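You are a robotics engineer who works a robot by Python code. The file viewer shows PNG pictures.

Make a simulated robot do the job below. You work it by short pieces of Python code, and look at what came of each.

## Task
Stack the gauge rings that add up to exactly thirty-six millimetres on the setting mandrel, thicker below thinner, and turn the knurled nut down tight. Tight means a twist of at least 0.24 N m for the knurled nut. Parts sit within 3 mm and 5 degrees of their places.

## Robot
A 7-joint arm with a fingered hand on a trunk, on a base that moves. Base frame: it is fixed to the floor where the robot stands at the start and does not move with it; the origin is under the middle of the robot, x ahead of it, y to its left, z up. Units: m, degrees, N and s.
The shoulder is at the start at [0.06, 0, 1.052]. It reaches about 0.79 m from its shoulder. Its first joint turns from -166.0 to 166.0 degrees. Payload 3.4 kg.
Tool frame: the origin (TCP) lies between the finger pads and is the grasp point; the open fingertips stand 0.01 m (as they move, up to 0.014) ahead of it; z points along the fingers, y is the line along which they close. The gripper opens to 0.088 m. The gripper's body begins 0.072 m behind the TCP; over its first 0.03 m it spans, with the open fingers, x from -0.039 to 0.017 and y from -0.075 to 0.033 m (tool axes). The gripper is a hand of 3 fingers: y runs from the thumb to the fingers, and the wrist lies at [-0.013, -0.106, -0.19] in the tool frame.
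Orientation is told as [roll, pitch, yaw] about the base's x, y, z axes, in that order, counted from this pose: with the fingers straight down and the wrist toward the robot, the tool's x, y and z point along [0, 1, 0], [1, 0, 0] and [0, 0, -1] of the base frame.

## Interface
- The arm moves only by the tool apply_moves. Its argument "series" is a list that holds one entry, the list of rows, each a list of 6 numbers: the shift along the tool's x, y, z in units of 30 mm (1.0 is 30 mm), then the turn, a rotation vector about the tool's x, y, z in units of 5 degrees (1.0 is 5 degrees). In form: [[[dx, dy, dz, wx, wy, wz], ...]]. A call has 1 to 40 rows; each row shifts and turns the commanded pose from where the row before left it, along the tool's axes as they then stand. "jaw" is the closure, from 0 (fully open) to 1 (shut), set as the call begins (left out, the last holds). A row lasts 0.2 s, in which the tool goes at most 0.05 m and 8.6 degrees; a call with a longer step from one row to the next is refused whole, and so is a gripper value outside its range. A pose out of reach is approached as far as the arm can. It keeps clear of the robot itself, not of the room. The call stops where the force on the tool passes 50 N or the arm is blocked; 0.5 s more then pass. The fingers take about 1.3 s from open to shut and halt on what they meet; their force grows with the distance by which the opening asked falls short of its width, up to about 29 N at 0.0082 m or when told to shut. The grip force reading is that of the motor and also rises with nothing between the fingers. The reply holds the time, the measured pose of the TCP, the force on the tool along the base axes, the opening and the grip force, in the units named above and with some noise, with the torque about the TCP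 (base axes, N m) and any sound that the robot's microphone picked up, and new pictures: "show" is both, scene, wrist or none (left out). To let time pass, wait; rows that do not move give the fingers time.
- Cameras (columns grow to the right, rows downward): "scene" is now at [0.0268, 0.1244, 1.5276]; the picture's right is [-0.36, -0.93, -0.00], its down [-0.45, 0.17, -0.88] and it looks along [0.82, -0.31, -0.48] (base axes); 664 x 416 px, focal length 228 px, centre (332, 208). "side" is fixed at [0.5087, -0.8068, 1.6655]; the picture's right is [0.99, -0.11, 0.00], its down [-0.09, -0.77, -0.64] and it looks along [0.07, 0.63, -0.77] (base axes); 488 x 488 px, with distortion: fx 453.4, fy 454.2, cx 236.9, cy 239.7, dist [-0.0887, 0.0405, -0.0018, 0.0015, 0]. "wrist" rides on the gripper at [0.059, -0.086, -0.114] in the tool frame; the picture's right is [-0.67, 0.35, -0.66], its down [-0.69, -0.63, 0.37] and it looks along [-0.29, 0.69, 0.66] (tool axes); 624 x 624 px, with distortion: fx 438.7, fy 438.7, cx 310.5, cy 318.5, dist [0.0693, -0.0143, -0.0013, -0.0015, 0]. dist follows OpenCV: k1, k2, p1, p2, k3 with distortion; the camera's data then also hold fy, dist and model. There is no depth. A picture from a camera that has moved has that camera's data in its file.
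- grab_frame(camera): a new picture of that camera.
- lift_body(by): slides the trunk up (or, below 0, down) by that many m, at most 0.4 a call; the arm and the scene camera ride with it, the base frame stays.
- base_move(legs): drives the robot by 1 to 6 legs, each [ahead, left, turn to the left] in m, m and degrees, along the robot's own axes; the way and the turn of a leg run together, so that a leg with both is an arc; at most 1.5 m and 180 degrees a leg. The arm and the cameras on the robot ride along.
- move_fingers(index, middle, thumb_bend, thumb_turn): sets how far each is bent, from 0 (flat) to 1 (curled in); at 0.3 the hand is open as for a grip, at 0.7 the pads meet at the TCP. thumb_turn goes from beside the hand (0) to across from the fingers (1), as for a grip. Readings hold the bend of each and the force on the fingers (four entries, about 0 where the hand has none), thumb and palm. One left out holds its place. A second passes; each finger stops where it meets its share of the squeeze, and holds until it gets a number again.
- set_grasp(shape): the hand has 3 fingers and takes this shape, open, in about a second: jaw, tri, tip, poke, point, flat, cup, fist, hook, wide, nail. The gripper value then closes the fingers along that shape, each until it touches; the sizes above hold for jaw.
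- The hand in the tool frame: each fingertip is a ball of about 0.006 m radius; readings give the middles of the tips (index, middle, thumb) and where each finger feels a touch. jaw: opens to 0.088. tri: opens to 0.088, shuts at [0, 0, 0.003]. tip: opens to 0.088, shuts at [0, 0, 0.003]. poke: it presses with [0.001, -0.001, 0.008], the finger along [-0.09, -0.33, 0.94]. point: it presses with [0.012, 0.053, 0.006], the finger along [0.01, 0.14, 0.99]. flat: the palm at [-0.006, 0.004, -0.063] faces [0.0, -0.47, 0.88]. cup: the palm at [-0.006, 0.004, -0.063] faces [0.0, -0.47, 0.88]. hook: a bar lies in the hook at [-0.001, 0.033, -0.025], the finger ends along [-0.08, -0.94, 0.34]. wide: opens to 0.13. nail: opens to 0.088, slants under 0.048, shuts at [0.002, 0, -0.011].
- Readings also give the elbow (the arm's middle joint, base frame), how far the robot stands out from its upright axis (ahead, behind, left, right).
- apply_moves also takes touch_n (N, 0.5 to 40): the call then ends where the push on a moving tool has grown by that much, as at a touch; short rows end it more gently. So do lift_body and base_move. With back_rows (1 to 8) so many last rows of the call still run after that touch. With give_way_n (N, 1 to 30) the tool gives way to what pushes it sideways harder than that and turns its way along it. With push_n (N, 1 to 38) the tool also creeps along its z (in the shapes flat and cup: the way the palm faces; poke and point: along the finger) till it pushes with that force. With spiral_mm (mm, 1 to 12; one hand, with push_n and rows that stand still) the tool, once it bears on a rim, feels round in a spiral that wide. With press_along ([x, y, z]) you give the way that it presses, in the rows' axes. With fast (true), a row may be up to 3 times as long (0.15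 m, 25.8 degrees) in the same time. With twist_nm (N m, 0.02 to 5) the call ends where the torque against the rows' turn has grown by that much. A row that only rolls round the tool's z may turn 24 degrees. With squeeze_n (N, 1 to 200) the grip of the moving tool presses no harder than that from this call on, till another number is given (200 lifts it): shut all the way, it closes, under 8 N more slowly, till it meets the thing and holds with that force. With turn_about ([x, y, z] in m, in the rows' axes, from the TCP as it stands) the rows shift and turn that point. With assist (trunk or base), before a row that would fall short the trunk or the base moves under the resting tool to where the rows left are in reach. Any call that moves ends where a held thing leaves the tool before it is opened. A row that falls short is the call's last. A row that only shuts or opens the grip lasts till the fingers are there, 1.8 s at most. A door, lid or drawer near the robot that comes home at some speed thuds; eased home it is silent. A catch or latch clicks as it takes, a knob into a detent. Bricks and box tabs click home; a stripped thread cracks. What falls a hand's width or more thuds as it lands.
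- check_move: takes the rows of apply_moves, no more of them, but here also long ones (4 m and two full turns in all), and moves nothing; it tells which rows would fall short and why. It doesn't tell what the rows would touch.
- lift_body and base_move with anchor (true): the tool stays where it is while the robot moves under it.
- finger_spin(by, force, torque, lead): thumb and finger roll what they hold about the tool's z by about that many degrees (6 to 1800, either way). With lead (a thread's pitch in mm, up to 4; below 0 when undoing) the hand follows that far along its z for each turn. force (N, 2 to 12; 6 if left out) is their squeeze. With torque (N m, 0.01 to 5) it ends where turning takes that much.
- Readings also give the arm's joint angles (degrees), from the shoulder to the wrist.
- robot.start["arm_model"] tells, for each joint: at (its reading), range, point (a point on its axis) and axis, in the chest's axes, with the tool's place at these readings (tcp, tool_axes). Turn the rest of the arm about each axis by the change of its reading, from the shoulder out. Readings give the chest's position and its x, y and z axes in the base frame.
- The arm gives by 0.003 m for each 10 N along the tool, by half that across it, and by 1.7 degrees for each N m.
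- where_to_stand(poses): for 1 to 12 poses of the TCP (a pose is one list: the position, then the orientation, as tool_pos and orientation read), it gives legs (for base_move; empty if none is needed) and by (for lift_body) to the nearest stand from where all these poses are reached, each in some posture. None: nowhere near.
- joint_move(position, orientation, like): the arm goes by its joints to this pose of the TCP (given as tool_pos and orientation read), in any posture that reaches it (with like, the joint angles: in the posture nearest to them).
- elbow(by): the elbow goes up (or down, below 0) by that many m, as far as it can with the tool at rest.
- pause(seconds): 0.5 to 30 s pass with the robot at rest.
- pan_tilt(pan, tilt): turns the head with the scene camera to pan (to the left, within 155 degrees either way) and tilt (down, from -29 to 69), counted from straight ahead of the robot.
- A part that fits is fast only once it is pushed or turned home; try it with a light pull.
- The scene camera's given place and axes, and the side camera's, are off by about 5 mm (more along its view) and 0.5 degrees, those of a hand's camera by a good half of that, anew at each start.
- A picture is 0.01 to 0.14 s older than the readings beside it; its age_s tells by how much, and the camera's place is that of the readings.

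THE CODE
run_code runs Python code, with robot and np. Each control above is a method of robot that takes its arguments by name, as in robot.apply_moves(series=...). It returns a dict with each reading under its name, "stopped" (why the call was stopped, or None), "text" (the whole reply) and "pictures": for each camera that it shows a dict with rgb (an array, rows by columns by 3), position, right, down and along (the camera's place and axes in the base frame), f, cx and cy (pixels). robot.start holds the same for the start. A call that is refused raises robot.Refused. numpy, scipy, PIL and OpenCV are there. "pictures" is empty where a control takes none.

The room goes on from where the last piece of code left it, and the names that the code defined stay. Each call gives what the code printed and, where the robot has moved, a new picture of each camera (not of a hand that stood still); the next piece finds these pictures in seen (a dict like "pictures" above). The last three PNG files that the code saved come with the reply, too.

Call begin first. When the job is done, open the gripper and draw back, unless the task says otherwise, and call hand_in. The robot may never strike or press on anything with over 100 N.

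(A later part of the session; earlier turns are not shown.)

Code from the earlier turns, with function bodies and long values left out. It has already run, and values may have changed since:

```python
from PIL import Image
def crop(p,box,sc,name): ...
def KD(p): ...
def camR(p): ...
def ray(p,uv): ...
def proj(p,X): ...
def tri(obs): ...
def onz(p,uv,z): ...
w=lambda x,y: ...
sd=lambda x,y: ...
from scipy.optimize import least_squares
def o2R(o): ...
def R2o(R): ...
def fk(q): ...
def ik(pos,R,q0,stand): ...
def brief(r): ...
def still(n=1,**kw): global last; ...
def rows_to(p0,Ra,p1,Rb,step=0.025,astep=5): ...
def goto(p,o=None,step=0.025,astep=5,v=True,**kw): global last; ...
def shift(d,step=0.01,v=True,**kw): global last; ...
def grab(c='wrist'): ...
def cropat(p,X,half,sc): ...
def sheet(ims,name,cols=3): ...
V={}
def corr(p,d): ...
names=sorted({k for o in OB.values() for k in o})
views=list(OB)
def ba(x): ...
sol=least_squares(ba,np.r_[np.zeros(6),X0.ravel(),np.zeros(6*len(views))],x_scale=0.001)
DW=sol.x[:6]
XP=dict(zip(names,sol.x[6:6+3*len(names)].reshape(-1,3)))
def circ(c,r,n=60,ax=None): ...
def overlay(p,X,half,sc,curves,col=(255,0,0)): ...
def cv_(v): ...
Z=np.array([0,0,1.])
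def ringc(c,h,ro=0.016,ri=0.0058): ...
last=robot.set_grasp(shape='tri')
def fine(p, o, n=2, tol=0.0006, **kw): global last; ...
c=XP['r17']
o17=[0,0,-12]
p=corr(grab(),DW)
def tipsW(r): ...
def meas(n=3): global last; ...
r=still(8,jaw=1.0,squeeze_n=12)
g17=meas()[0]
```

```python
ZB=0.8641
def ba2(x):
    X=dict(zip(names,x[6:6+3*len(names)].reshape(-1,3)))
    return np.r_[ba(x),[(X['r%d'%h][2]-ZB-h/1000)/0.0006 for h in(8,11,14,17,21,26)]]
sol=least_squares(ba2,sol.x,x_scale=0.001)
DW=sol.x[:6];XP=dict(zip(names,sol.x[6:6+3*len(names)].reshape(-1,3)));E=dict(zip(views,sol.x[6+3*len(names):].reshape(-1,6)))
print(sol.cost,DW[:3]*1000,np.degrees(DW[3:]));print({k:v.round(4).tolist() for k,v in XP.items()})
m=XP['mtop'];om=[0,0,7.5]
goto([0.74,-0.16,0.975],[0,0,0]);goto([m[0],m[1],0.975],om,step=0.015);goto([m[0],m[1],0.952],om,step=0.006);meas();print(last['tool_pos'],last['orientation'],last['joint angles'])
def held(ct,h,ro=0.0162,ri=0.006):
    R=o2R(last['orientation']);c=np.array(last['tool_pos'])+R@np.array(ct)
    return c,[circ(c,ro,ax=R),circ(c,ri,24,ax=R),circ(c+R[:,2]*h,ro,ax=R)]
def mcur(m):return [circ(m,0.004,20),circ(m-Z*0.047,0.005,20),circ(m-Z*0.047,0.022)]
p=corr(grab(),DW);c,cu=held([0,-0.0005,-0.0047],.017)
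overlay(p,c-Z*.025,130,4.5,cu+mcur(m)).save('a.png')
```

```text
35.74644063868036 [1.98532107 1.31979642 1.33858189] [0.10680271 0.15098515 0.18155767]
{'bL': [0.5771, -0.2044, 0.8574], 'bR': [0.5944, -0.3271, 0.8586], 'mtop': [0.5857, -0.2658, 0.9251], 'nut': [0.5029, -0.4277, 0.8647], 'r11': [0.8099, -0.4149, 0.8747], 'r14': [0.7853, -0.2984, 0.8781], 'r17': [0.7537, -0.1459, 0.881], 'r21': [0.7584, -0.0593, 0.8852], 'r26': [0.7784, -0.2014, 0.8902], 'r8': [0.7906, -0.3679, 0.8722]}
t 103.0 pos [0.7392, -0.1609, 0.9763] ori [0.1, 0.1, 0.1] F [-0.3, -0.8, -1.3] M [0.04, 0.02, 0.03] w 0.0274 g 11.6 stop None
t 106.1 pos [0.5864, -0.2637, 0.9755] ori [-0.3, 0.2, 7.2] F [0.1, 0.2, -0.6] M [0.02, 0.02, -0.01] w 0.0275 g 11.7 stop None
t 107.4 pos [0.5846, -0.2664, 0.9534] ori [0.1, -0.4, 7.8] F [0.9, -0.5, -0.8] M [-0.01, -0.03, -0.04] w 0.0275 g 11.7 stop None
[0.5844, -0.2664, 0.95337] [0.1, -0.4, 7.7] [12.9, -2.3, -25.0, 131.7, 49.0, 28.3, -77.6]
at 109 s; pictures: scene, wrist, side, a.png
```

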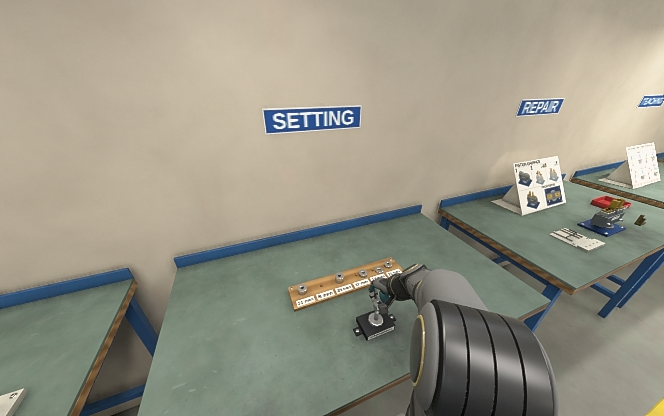

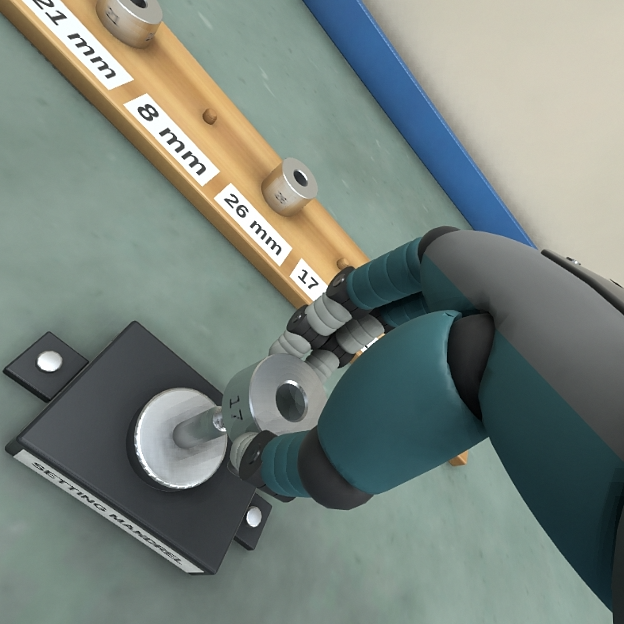

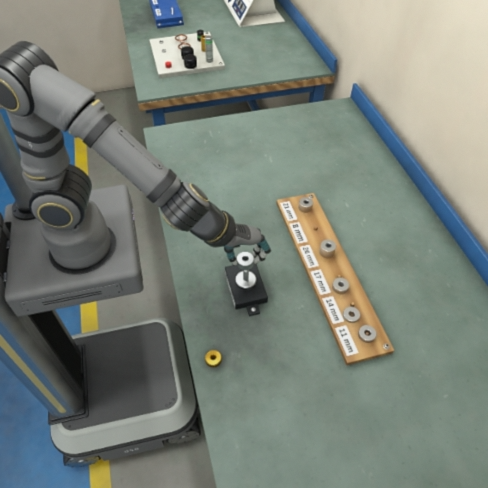

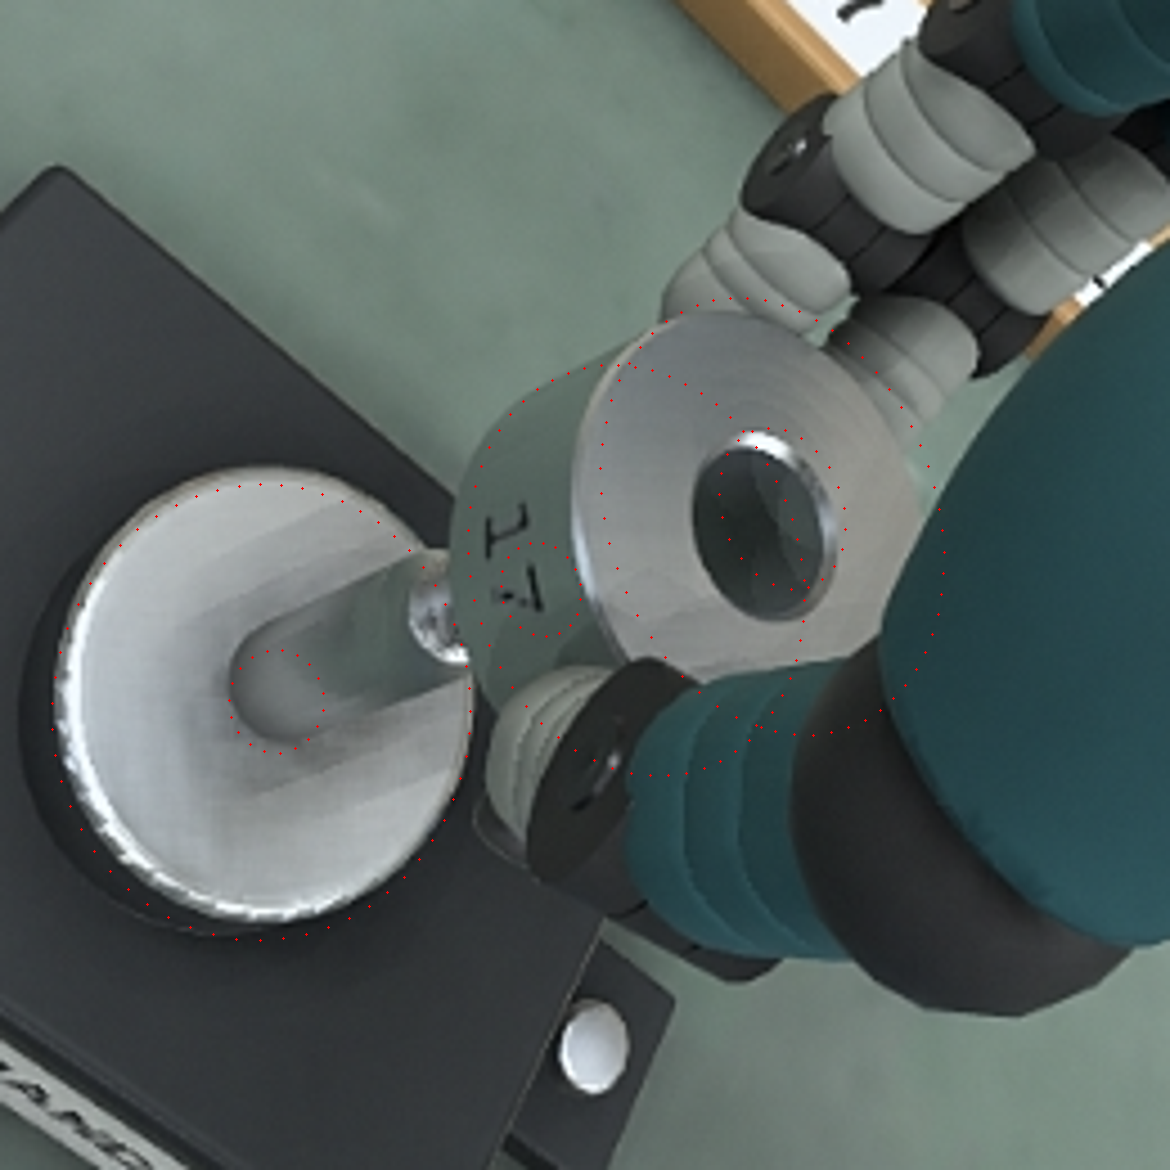

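```python
from scipy.ndimage import map_coordinates,gaussian_filter
def edgepts(p,c,r,ax=None,n=72,win=4,sign=0,trange=None):
    g=gaussian_filter(p['rgb'].astype(float).mean(2),0.6)
    P=circ(c,r,n+1,ax)[:-1];uv=proj(p,P);uo=proj(p,circ(c,r*1.01,n+1,ax)[:-1])
    tg=np.roll(uv,-1,0)-np.roll(uv,1,0);nr=np.c_[tg[:,1],-tg[:,0]];nr/=np.linalg.norm(nr,axis=1)[:,None];nr*=np.sign(((uo-uv)*nr).sum(1))[:,None]
    s_=np.arange(-win,win+.01,0.1);out=[]
    for u,n_ in zip(uv,nr):
        q=u+np.outer(s_,n_);v=map_coordinates(g,[q[:,1],q[:,0]],order=3,mode='nearest');d=np.gradient(v,s_)
        d=np.abs(d) if sign==0 else d*sign
        i=d.argmax();out.append([*q[i],d[i] if 0<i<len(d)-1 else 0])
    return np.array(out)
def radial(p,uv,c,nrm):
    res=[]
    for u in uv:
        o,d=ray(p,u);X=o+d*((c-o)@nrm)/(d@nrm);res.append(np.linalg.norm(X-c))
    return np.array(res)
# collar from the earlier views
col=np.array([m[0],m[1],m[2]-0.046]);obs=[]
for v in['m1','m2','m3','m4','m5']:
    e=edgepts(cv_(v),col,0.022,win=5,sign=-1);obs.append((cv_(v),e[e[:,2]>15,:2]))
f=lambda x:np.concatenate([radial(q,uv,x[:3],Z)-x[3] for q,uv in obs])*1000
r=least_squares(f,np.r_[col,0.022],loss='cauchy',f_scale=0.3,x_scale=1e-3);COL=r.x[:3];RC=r.x[3];print('collar',r.x.round(4),np.median(abs(r.fun)))
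def fitcol(p):
    e=edgepts(p,COL,RC,win=6,sign=-1);uv=e[e[:,2]>15,:2]
    r=least_squares(lambda x:(radial(p,uv,np.r_[x,COL[2]],Z)-RC)*1000,COL[:2],loss='cauchy',f_scale=0.3,x_scale=1e-3);return r.x,np.median(abs(r.fun))
print('collar now',fitcol(p))
for k,uv in dict(bL=(49,361),bR=(254,516),r26=(301,177)).items():print(k,np.array(uv)-proj(p,XP[k])[0])
u0=proj(p,c-Z*.025)[0].astype(int)-130
hole=u0+np.array([765,526])/4.5-.5
for dz in[0,-0.001]:print('ring top centre',onz(p,hole,c[2]+dz).round(4),c.round(4))
```

```text
collar [ 0.5858 -0.2661  0.881   0.0215] 0.22123315513655414
collar now (array([ 0.5861459 , -0.26437371]), np.float64(0.18836403899301704))
bL [-1.49252334 -2.88615876]
bR [-1.66821261 -3.07100427]
r26 [-0.13006548 -1.65390859]
ring top centre [ 0.5814 -0.2661  0.9581] [ 0.5839 -0.2665  0.9581]
ring top centre [ 0.5822 -0.2665  0.9571] [ 0.5839 -0.2665  0.9581]
at 109 s; pictures: none, as the robot has not moved
```

```python
def align_info(ctz,h,hole=None,show='a.png'):
    meas(2);p=corr(grab(),DW);cc,q=fitcol(p)
    R=o2R(last['orientation']);c,cu=held([0,-0.0015,ctz],h)
    e=edgepts(p,c,0.0066,ax=R,win=5,n=48);uv=e[e[:,2]>8,:2]
    r=least_squares(lambda x:(radial(p,uv,np.r_[x[:2],c[2]],Z)-x[2])*1000,np.r_[c[:2],.0066],loss='cauchy',f_scale=0.25,x_scale=1e-3)
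    c2=np.r_[r.x[:2],c[2]]
    print('tcp',last['tool_pos'],last['orientation'],'F',last['wrist_force'],'collar',cc.round(4),'hole',r.x.round(4),'off mm',((cc-r.x[:2])*1000).round(1))
    cu=[circ(c2,0.0162,ax=R),circ(c2,r.x[2],24,ax=R),circ(c2+R[:,2]*h,.0162,ax=R),circ(np.r_[cc,COL[2]],RC),circ(np.r_[cc,m[2]],0.004,16)]
    if show:overlay(p,c-Z*.02,120,4,cu).save(show)
    return cc-r.x[:2],p
shift([0.003,0.0015,-0.010],step=0.003)
off,p=align_info(-0.0044,.017)
```

```text
t 110.3 pos [0.588, -0.2654, 0.9422] ori [0.1, -0.4, 7.7] F [0.3, 0.2, -0.9] M [0.01, 0.0, -0.01] w 0.0274 g 11.4 stop None
tcp [0.588, -0.2653, 0.9423] [0.1, -0.4, 7.7] F [-0.3, -0.5, -1.4] collar [ 0.5856 -0.2657] hole [ 0.5855 -0.2664  0.0069] off mm [0.1 0.7]
at 111 s; pictures: scene, wrist, side, a.png
```

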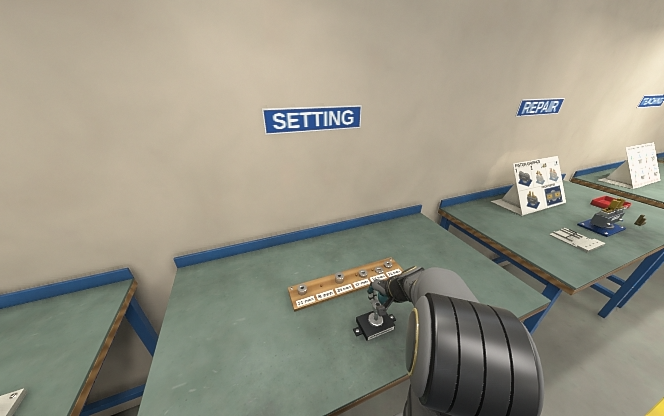

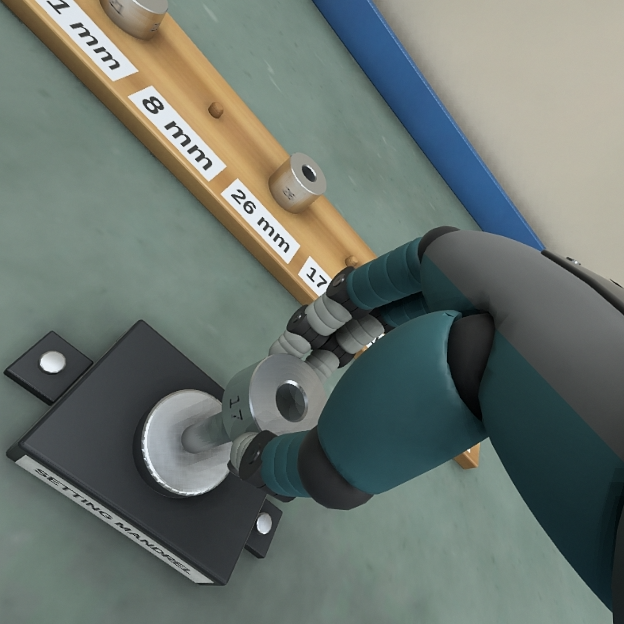

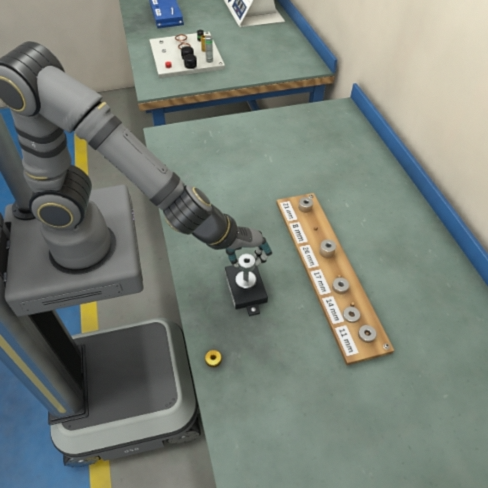

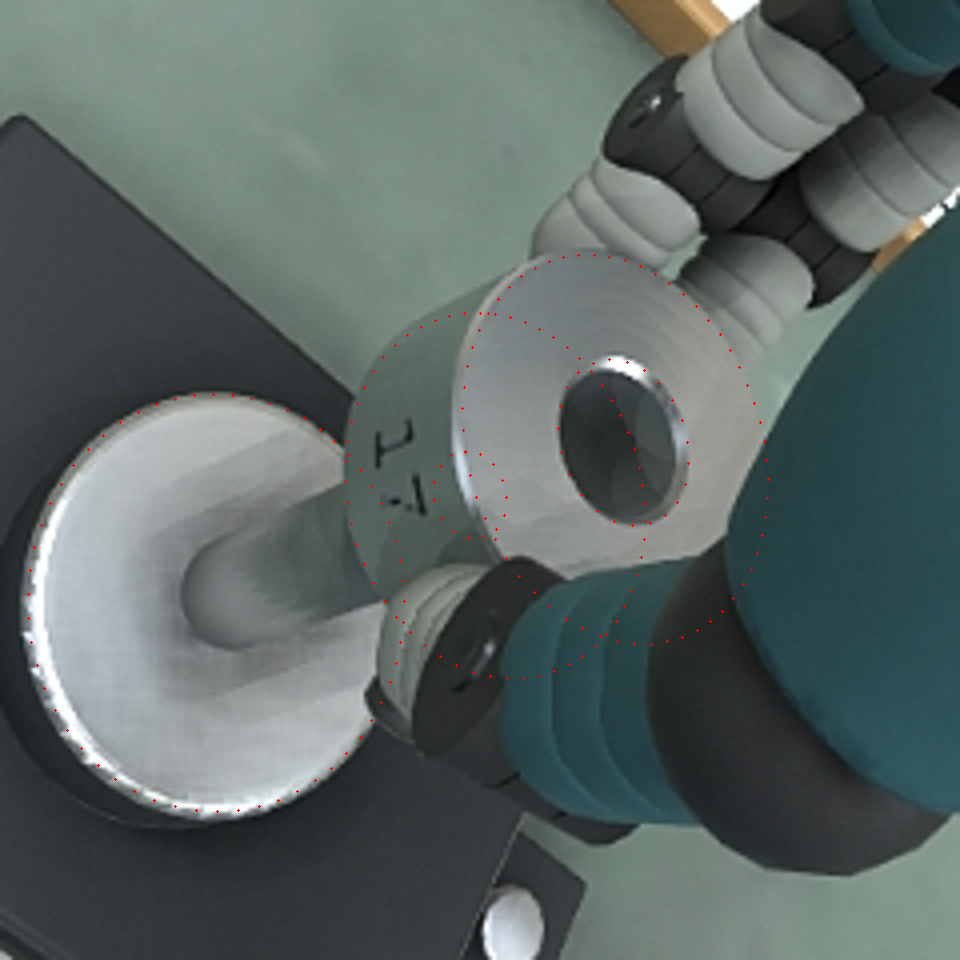

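```python
shift([-0.0005,0.0004,-0.012],step=0.002,touch_n=4)
if not last['stopped']:shift([0,0,-0.012],step=0.002,touch_n=4)
off,p=align_info(-0.0044,.017)
```

```text
t 113.1 pos [0.5876, -0.2656, 0.9294] ori [0.1, -0.4, 7.8] F [0.1, 0.3, -1.0] M [0.01, -0.01, -0.02] w 0.0266 g 11.8 stop None
t 114.7 pos [0.5865, -0.2642, 0.9187] ori [0.1, -0.4, 7.8] F [0.5, -0.2, -0.2] M [-0.03, 0.0, 0.02] w 0.0266 g 11.4 stop None
tcp [0.5864, -0.2642, 0.9186] [0.1, -0.4, 7.7] F [1.25, -0.35, -1.4] collar [ 0.5856 -0.2647] hole [ 0.5843 -0.2641  0.0066] off mm [ 1.3 -0.6]
at 116 s; pictures: scene, wrist, side, a.png
```

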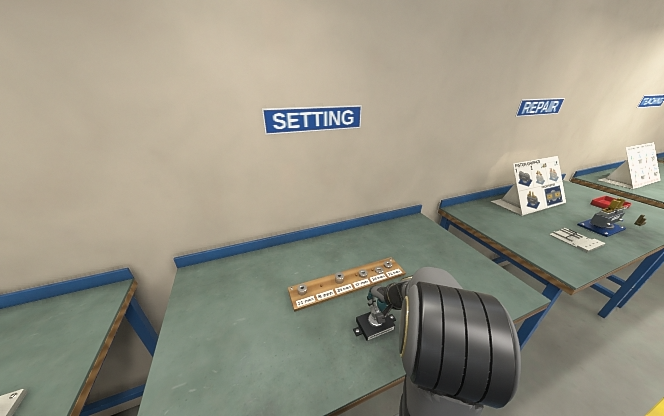

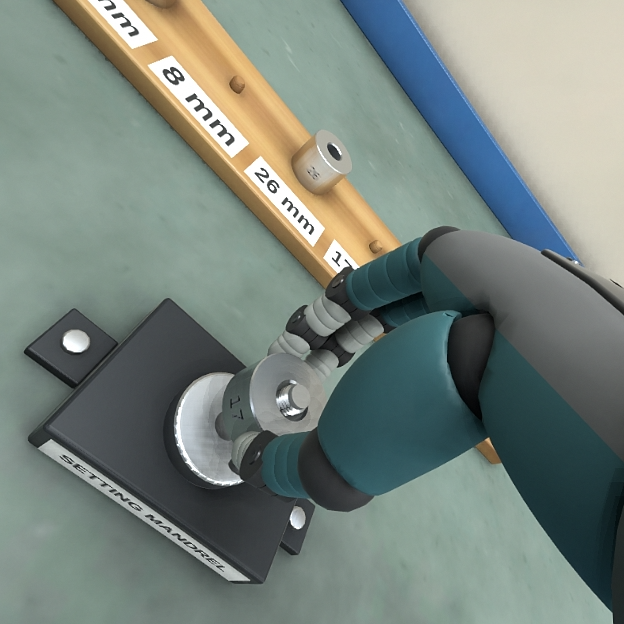

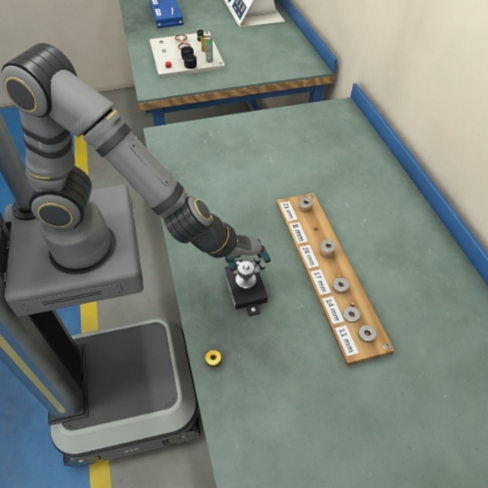

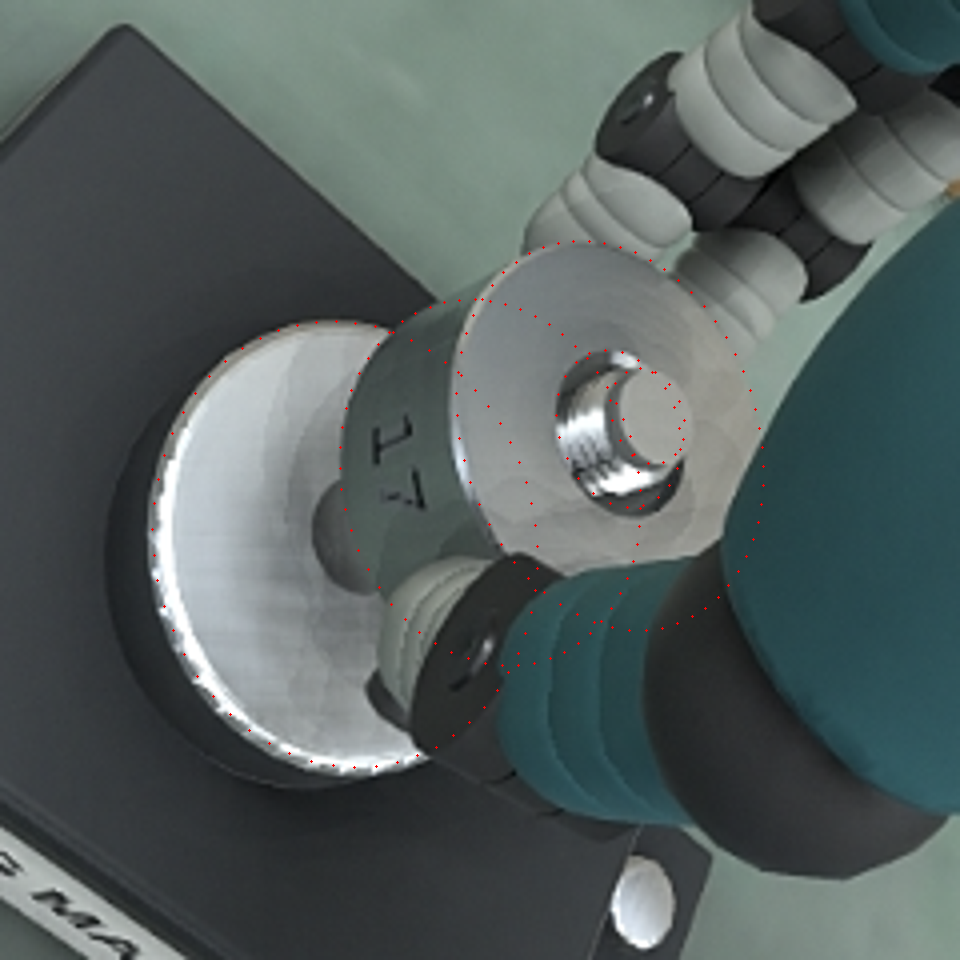

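```python
shift([0.0008,-0.0003,-0.018],step=0.003,touch_n=4)
if not last['stopped']:shift([0,0,-0.012],step=0.0015,touch_n=3.5)
meas();print(last['tool_pos'],last['wrist_force'],last['joint angles'])
```

```text
t 117.5 pos [0.5872, -0.2646, 0.9005] ori [0.1, -0.4, 7.8] F [-0.7, 0.1, 0.1] M [0.0, 0.01, -0.01] w 0.0269 g 11.9 stop None
t 119.5 pos [0.5879, -0.2656, 0.8945] ori [0.1, -0.4, 7.7] F [-2.2, 0.8, 2.2] M [0.0, -0.03, -0.03] w 0.0272 g 12.3 stop stopped in row 7: the force on the tool changed by as much as was asked; the commanded pose now lies on the row's line, as far along as the tool got
[0.58757, -0.26573, 0.89463] [-0.26667, 0.5, -0.23333] [14.6, 7.9, -23.6, 134.3, 75.8, 25.4, -104.3]
at 121 s; pictures: scene, wrist, side
```

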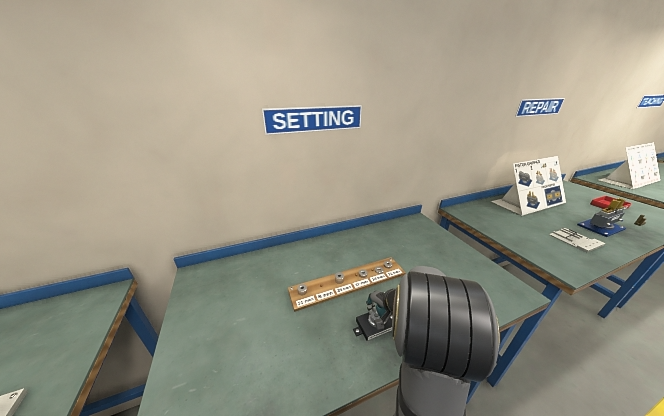

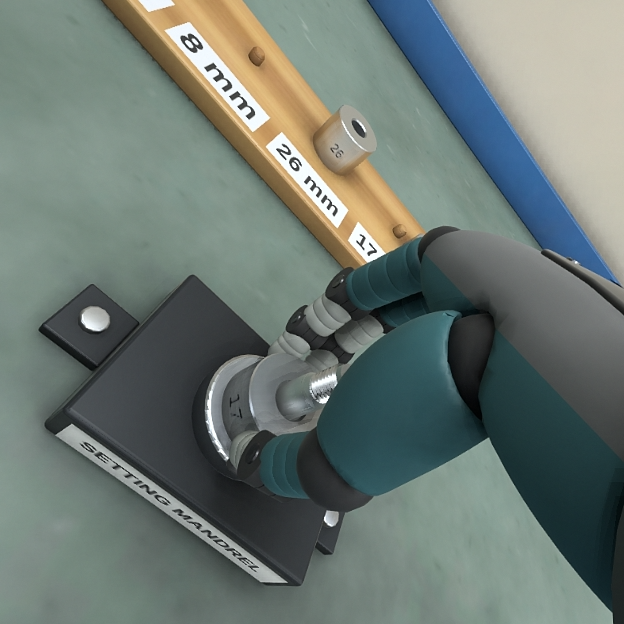

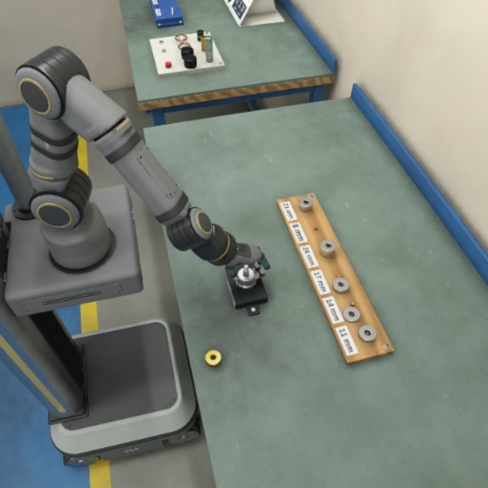

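```python
still(5,jaw=0.42);brief(last)
shift([0,0,0.02],step=0.005);goto([0.5876,-0.2657,0.97],om,step=0.012);meas(1);V['s17']=grab()
c=XP['r11'];o11=[0,0,7.5]
goto([c[0],c[1],0.96],o11,step=0.02);goto([c[0]+.0015,c[1],0.895],o11,step=0.008);meas(2);print(last['tool_pos'],last['orientation'],last['joint angles'])
p=corr(grab(),DW)
def fithole(p,c,r0=0.0066):
    e=edgepts(p,c,r0,win=5,n=48);uv=e[e[:,2]>8,:2]
    r=least_squares(lambda x:(radial(p,uv,np.r_[x[:2],c[2]],Z)-x[2])*1000,np.r_[c[:2],r0],loss='cauchy',f_scale=0.25,x_scale=1e-3)
    return np.r_[r.x[:2],c[2]],r.x[2]
c2,rr=fithole(p,c);print(c2,rr)
sheet([overlay(p,c+Z*.01,100,3.5,ringc(c2,.011,.0162,rr)+[tipsW(last)]),cropat(corr(V['s17'],DW),m-Z*.03,100,3.5)[0]],'a.png')
```

```text
t 123.1 pos [0.5879, -0.2659, 0.8945] ori [0.1, -0.4, 7.7] F [-0.3, -0.5, 0.7] M [-0.02, -0.02, -0.01] w 0.0501 g 0.1 stop None
t 124.5 pos [0.587, -0.2664, 0.9132] ori [0.1, -0.4, 7.7] F [-0.7, 0.0, -0.2] M [-0.01, 0.03, -0.03] w 0.0501 g 0.1 stop None
t 126.1 pos [0.5885, -0.2649, 0.9725] ori [0.0, 0.0, 7.4] F [-0.2, 0.0, 0.7] M [-0.01, 0.01, 0.02] w 0.0501 g 0.1 stop None
t 130.0 pos [0.8112, -0.4152, 0.9569] ori [0.1, 0.2, 7.3] F [0.3, -0.1, -0.5] M [0.0, 0.01, 0.0] w 0.0501 g 0.0 stop None
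t 132.0 pos [0.8097, -0.4164, 0.8955] ori [0.2, 0.0, 7.7] F [0.9, -0.6, -0.3] M [-0.04, -0.01, -0.02] w 0.0501 g 0.0 stop None
[0.8097, -0.4165, 0.8956] [0.2, 0.0, 7.7] [31.5, 64.7, -21.0, 42.6, 52.7, 52.6, -61.2]
[ 0.80987957 -0.41560355  0.8747058 ] 0.006328224507681371
at 133 s; pictures: scene, wrist, side, a.png
```

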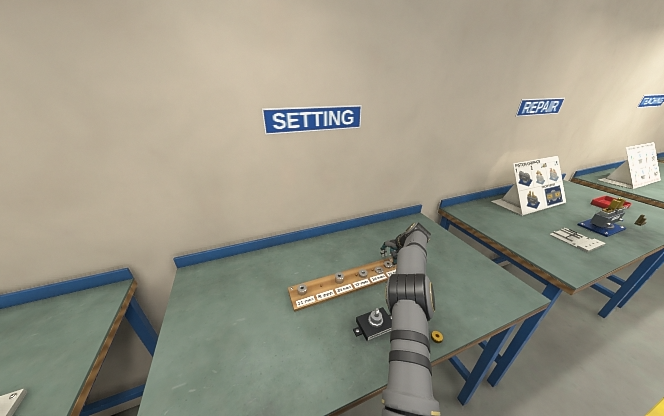

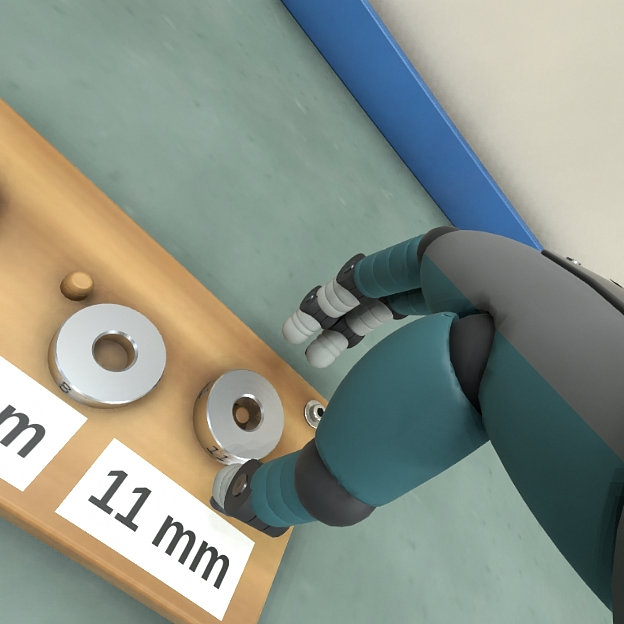

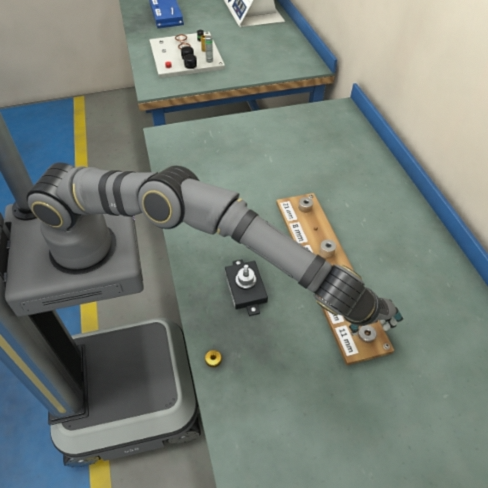

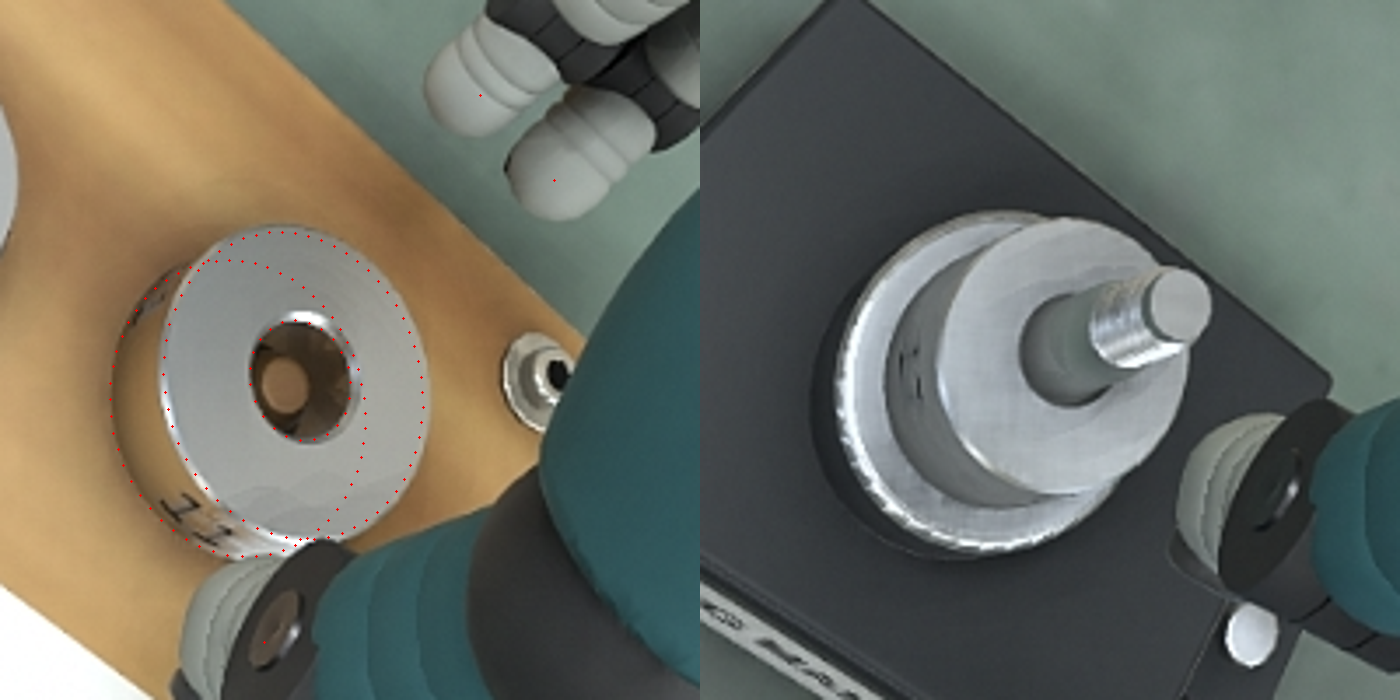

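```python
still(3,jaw=0.48)
shift([0.002,0.0012,-0.013],step=0.004,touch_n=3);meas(1);print(last['tool_pos'])
shift([0,0,-0.014],step=0.0015,touch_n=2.5);meas(2);print(last['tool_pos'],last['wrist_force'],last.get('touch'),last['finger forces'])
```

```text
t 135.2 pos [0.8124, -0.4159, 0.8816] ori [0.2, 0.0, 7.7] F [0.0, -0.4, 0.5] M [0.01, -0.04, 0.03] w 0.0464 g 0.0 stop None
[0.8124, -0.4159, 0.8815]
t 138.1 pos [0.8131, -0.4144, 0.8743] ori [0.1, -0.1, 7.7] F [-0.2, -0.2, 2.1] M [-0.03, -0.08, -0.05] w 0.0454 g 0.0 stop stopped in row 9: the force on the tool changed by as much as was asked; the commanded pose now lies on the row's line, as far along as the tool got
[0.8131, -0.4144, 0.87435] [0.0, -1.2, 2.4] [None, [-0.0088, 0.0283, 0.0094], None] [0.0, 2.1, 0.0, 0.1, 0.1, 0.0]
at 139 s; pictures: scene, wrist, side
```

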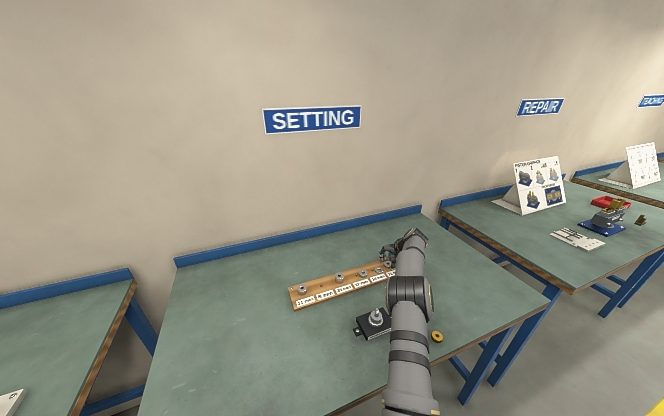

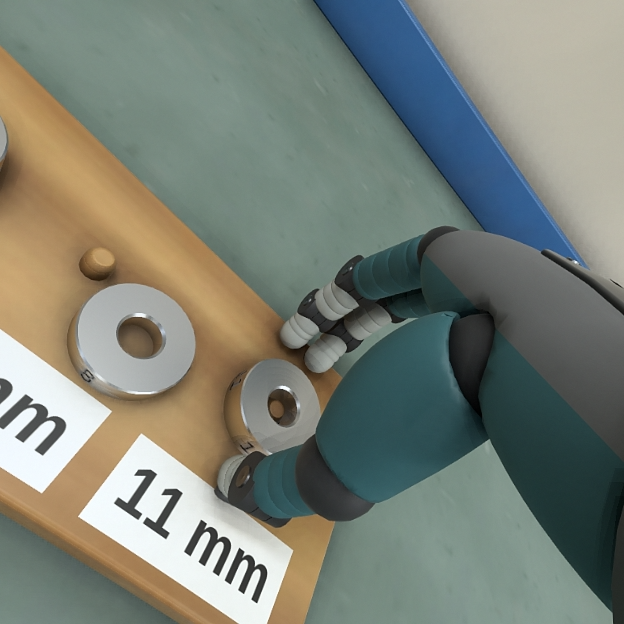

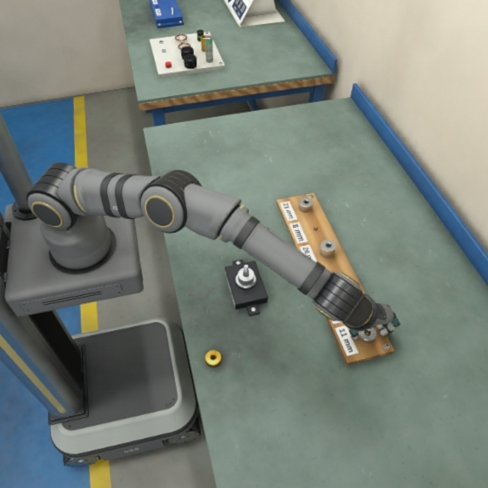

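```python
shift([-0.0007,-0.0007,0.0008],step=0.003)
r=still(8,jaw=1.0,squeeze_n=12)
g11=meas(2)[0];print(g11,last['wrist_force'],last['fingertips'],last['finger forces'],last.get('touch'),last['width']);V['g11']=grab()
shift([0,0,0.012],step=0.003,touch_n=6)
if not last['stopped']:shift([0,0,0.05],step=0.012)
print(meas(2),last['wrist_force'],last['fingertips'],last['finger forces'],last.get('touch'))
V['h11']=grab()
sheet([Image.fromarray(V[k]['rgb']).crop((190,300,370,480)).resize((720,720),Image.BICUBIC) for k in['g11','h11']],'a.png')
```

```text
t 139.7 pos [0.811, -0.4137, 0.874] ori [0.1, -0.1, 7.7] F [0.1, -0.9, 0.3] M [-0.03, -0.05, 0.01] w 0.0456 g 0.0 stop None
[ 0.8114 -0.4147  0.8745] [-0.15, 0.55, -0.15] [[0.0073, 0.0178, 0.0029], [-0.0084, 0.0192, 0.0028], [0.0003, -0.0207, 0.0024]] [5.2, 5.2, 0.0, 0.0, 10.2, 0.0] [[0.0059, 0.015, 0.0028], [-0.0068, 0.0152, 0.0021], [-0.0008, -0.0164, 0.0016]] 0.0278
t 144.2 pos [0.812, -0.414, 0.8856] ori [0.1, 0.0, 7.7] F [0.0, -0.6, 0.2] M [0.01, 0.0, -0.02] w 0.0278 g 11.8 stop None
t 145.6 pos [0.8114, -0.415, 0.936] ori [0.1, 0.0, 7.7] F [-0.5, 0.3, -0.4] M [-0.02, -0.01, 0.04] w 0.0278 g 12.3 stop None
(array([ 0.8114 , -0.4149 ,  0.93595]), array([0.e+00, 0.e+00, 5.e-05])) [-0.4, -0.4, -0.85] [[0.0073, 0.0178, 0.0029], [-0.0084, 0.0192, 0.0028], [0.0003, -0.0207, 0.0024]] [5.2, 5.0, 0.0, 0.0, 10.0, 0.0] [[0.0058, 0.0152, 0.0031], [-0.0069, 0.015, 0.0031], [-0.0007, -0.0164, 0.0017]]
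at 147 s; pictures: scene, wrist, side, a.png
```

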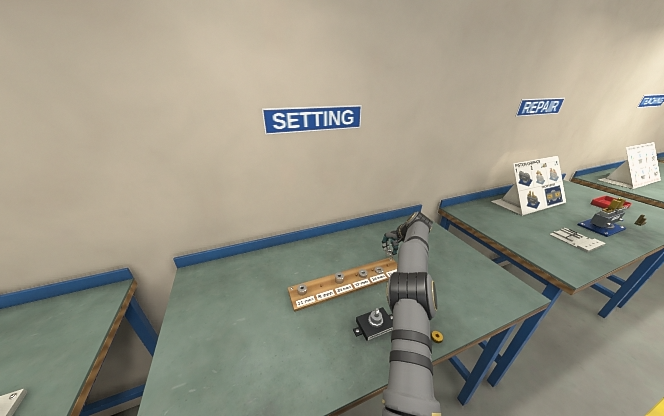

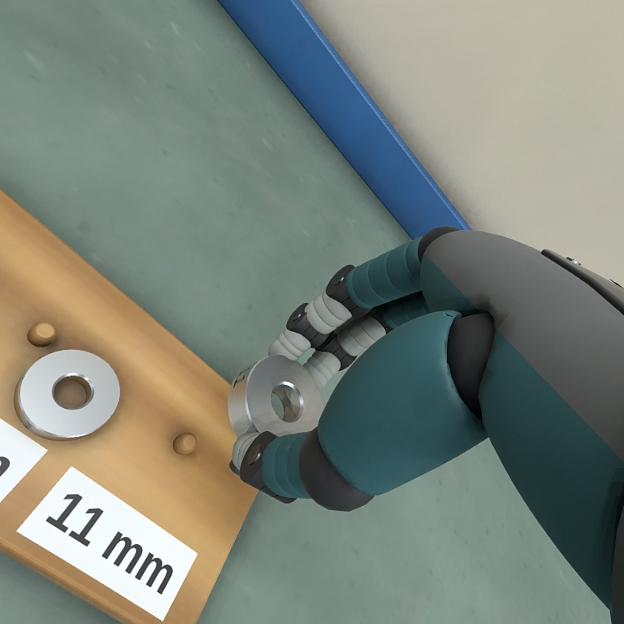

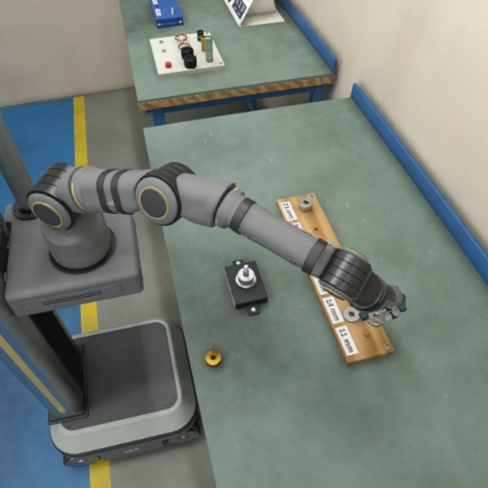

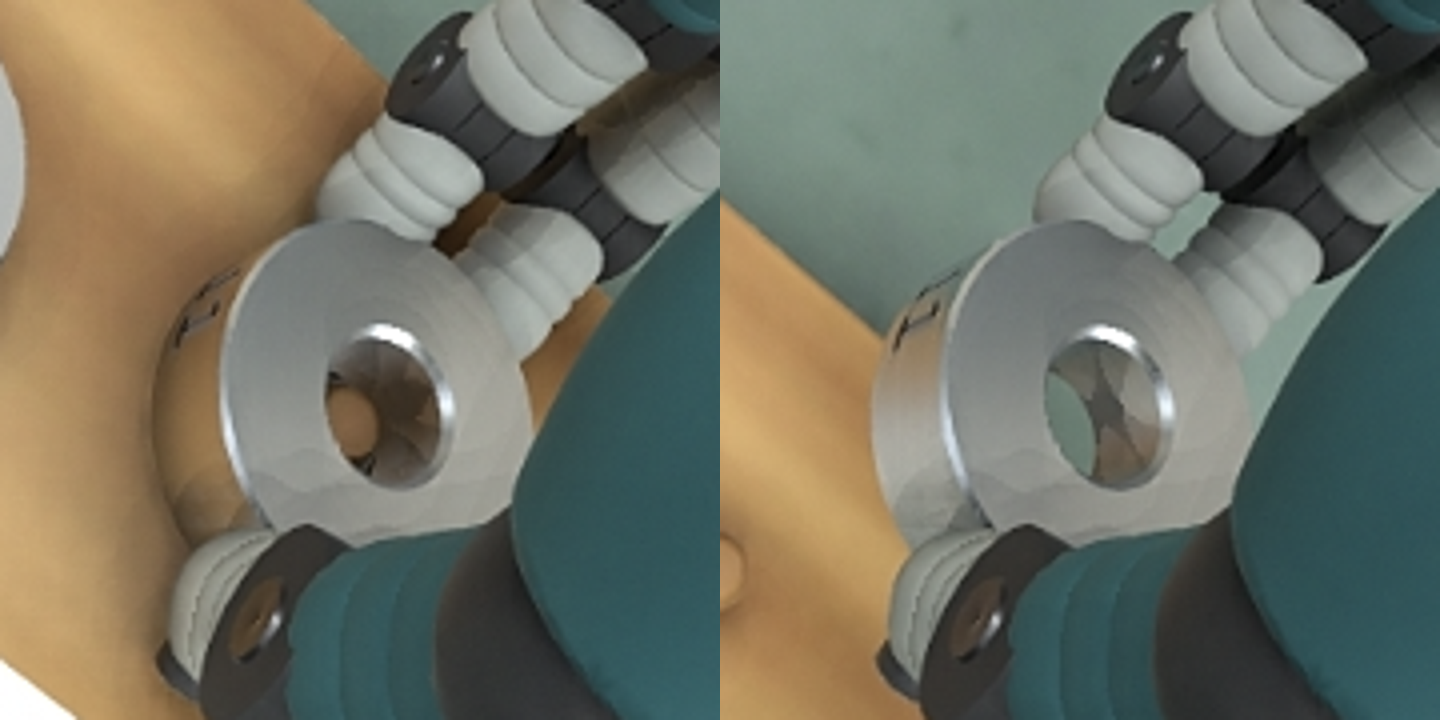

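```python
goto([0.80,-0.41,0.975],om,step=0.012);goto([0.5877,-0.2657,0.975],om,step=0.015);goto([0.5877,-0.2657,0.955],om,step=0.005);goto([0.5877,-0.2657,0.943],om,step=0.003)
off,p=align_info(-0.0005,.011)
```

```text
t 147.9 pos [0.8005, -0.409, 0.9764] ori [0.1, 0.0, 7.7] F [-0.3, -0.5, -0.3] M [-0.01, 0.0, -0.01] w 0.0272 g 12.4 stop None
t 152.0 pos [0.5868, -0.2671, 0.9743] ori [-0.4, 0.0, 7.6] F [-0.4, -0.9, -0.9] M [0.03, 0.01, 0.0] w 0.0272 g 12.1 stop None
t 153.3 pos [0.5877, -0.2641, 0.9552] ori [0.1, -0.1, 7.2] F [0.1, 0.4, 0.0] M [0.02, -0.01, 0.05] w 0.0271 g 12.1 stop None
t 154.7 pos [0.5877, -0.2652, 0.9418] ori [-0.4, 0.1, 7.7] F [0.7, 0.5, -0.7] M [0.0, -0.02, 0.01] w 0.0271 g 11.6 stop None
tcp [0.58725, -0.2651, 0.9417] [-0.4, 0.0, 7.7] F [-0.05, -0.65, -0.35] collar [ 0.5856 -0.2665] hole [ 0.5854 -0.2675  0.0064] off mm [0.2 1. ]
at 156 s; pictures: scene, wrist, side, a.png
```

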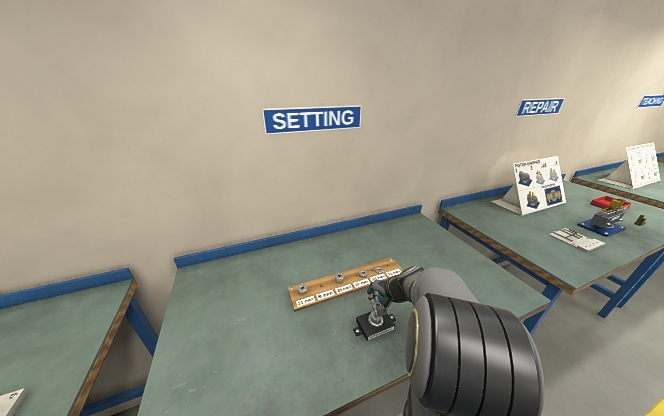

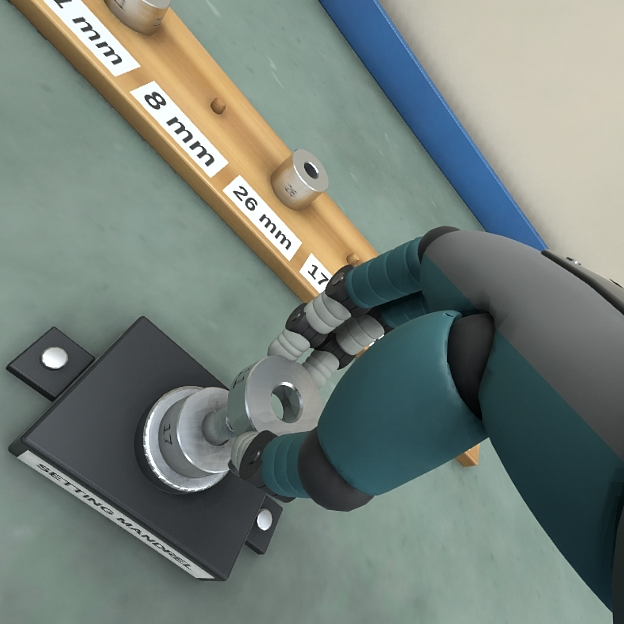

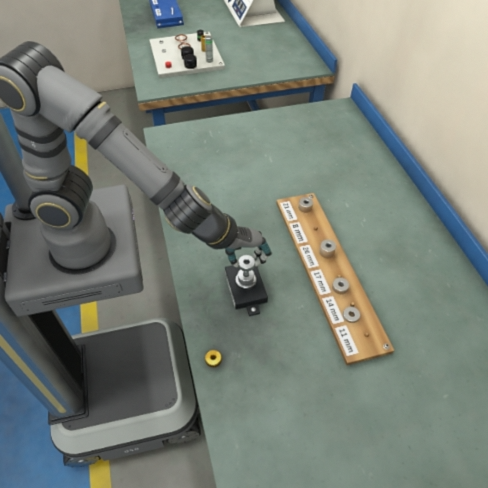

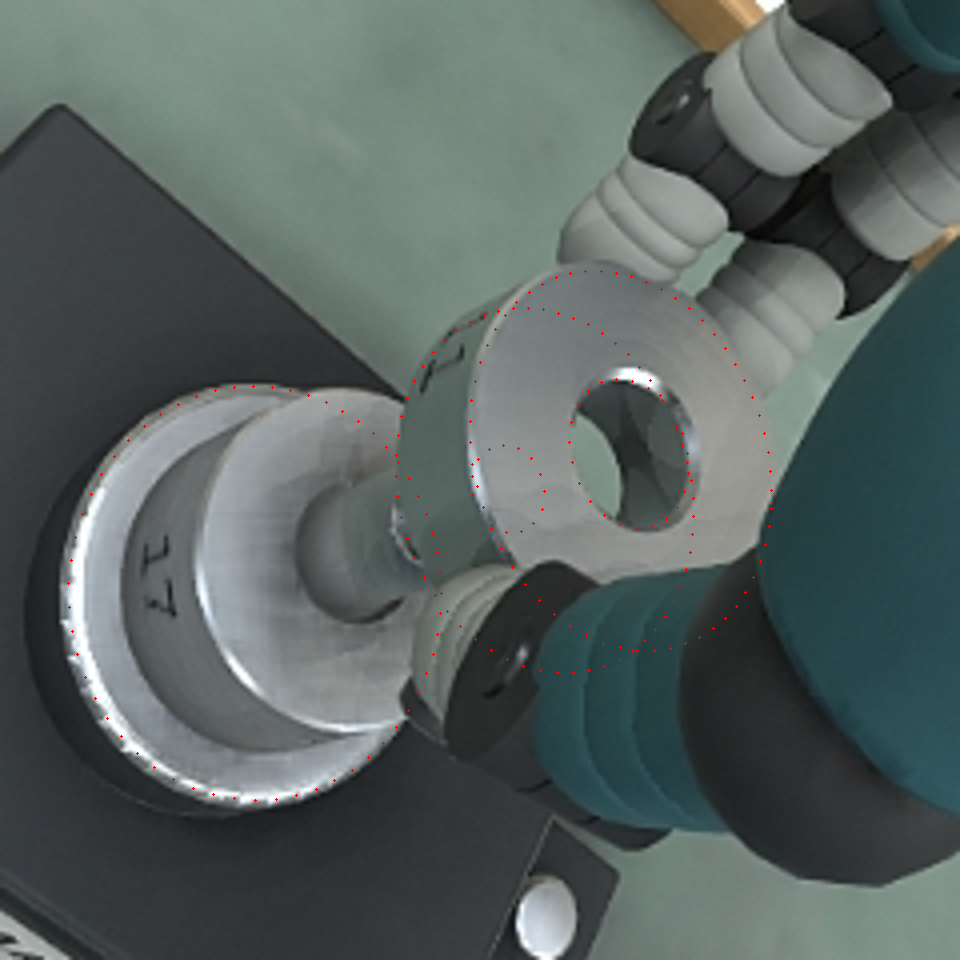

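```python
shift([0,0.0004,-0.012],step=0.002,touch_n=4)
if not last['stopped']:shift([0,0,-0.014],step=0.002,touch_n=4)
if not last['stopped']:shift([0,0,-0.010],step=0.0015,touch_n=3.5)
meas(2);print(last['tool_pos'],last['wrist_force'])
```

```text
t 157.5 pos [0.5877, -0.2646, 0.9303] ori [-0.4, 0.1, 7.8] F [-0.5, 0.2, 0.2] M [0.0, 0.0, 0.0] w 0.0267 g 11.8 stop None
t 159.2 pos [0.5876, -0.2642, 0.916] ori [-0.4, 0.1, 7.7] F [-1.3, 1.4, 0.2] M [0.02, -0.01, -0.02] w 0.0267 g 11.6 stop None
t 161.4 pos [0.5878, -0.2646, 0.908] ori [-0.4, 0.0, 7.7] F [-1.0, 1.3, 1.3] M [0.02, -0.01, -0.01] w 0.0268 g 11.9 stop stopped in row 7: the force on the tool changed by as much as was asked; the commanded pose now lies on the row's line, as far along as the tool got
[0.5878, -0.2647, 0.9081] [-1.55, 2.7, 0.9]
at 162 s; pictures: scene, wrist, side
```

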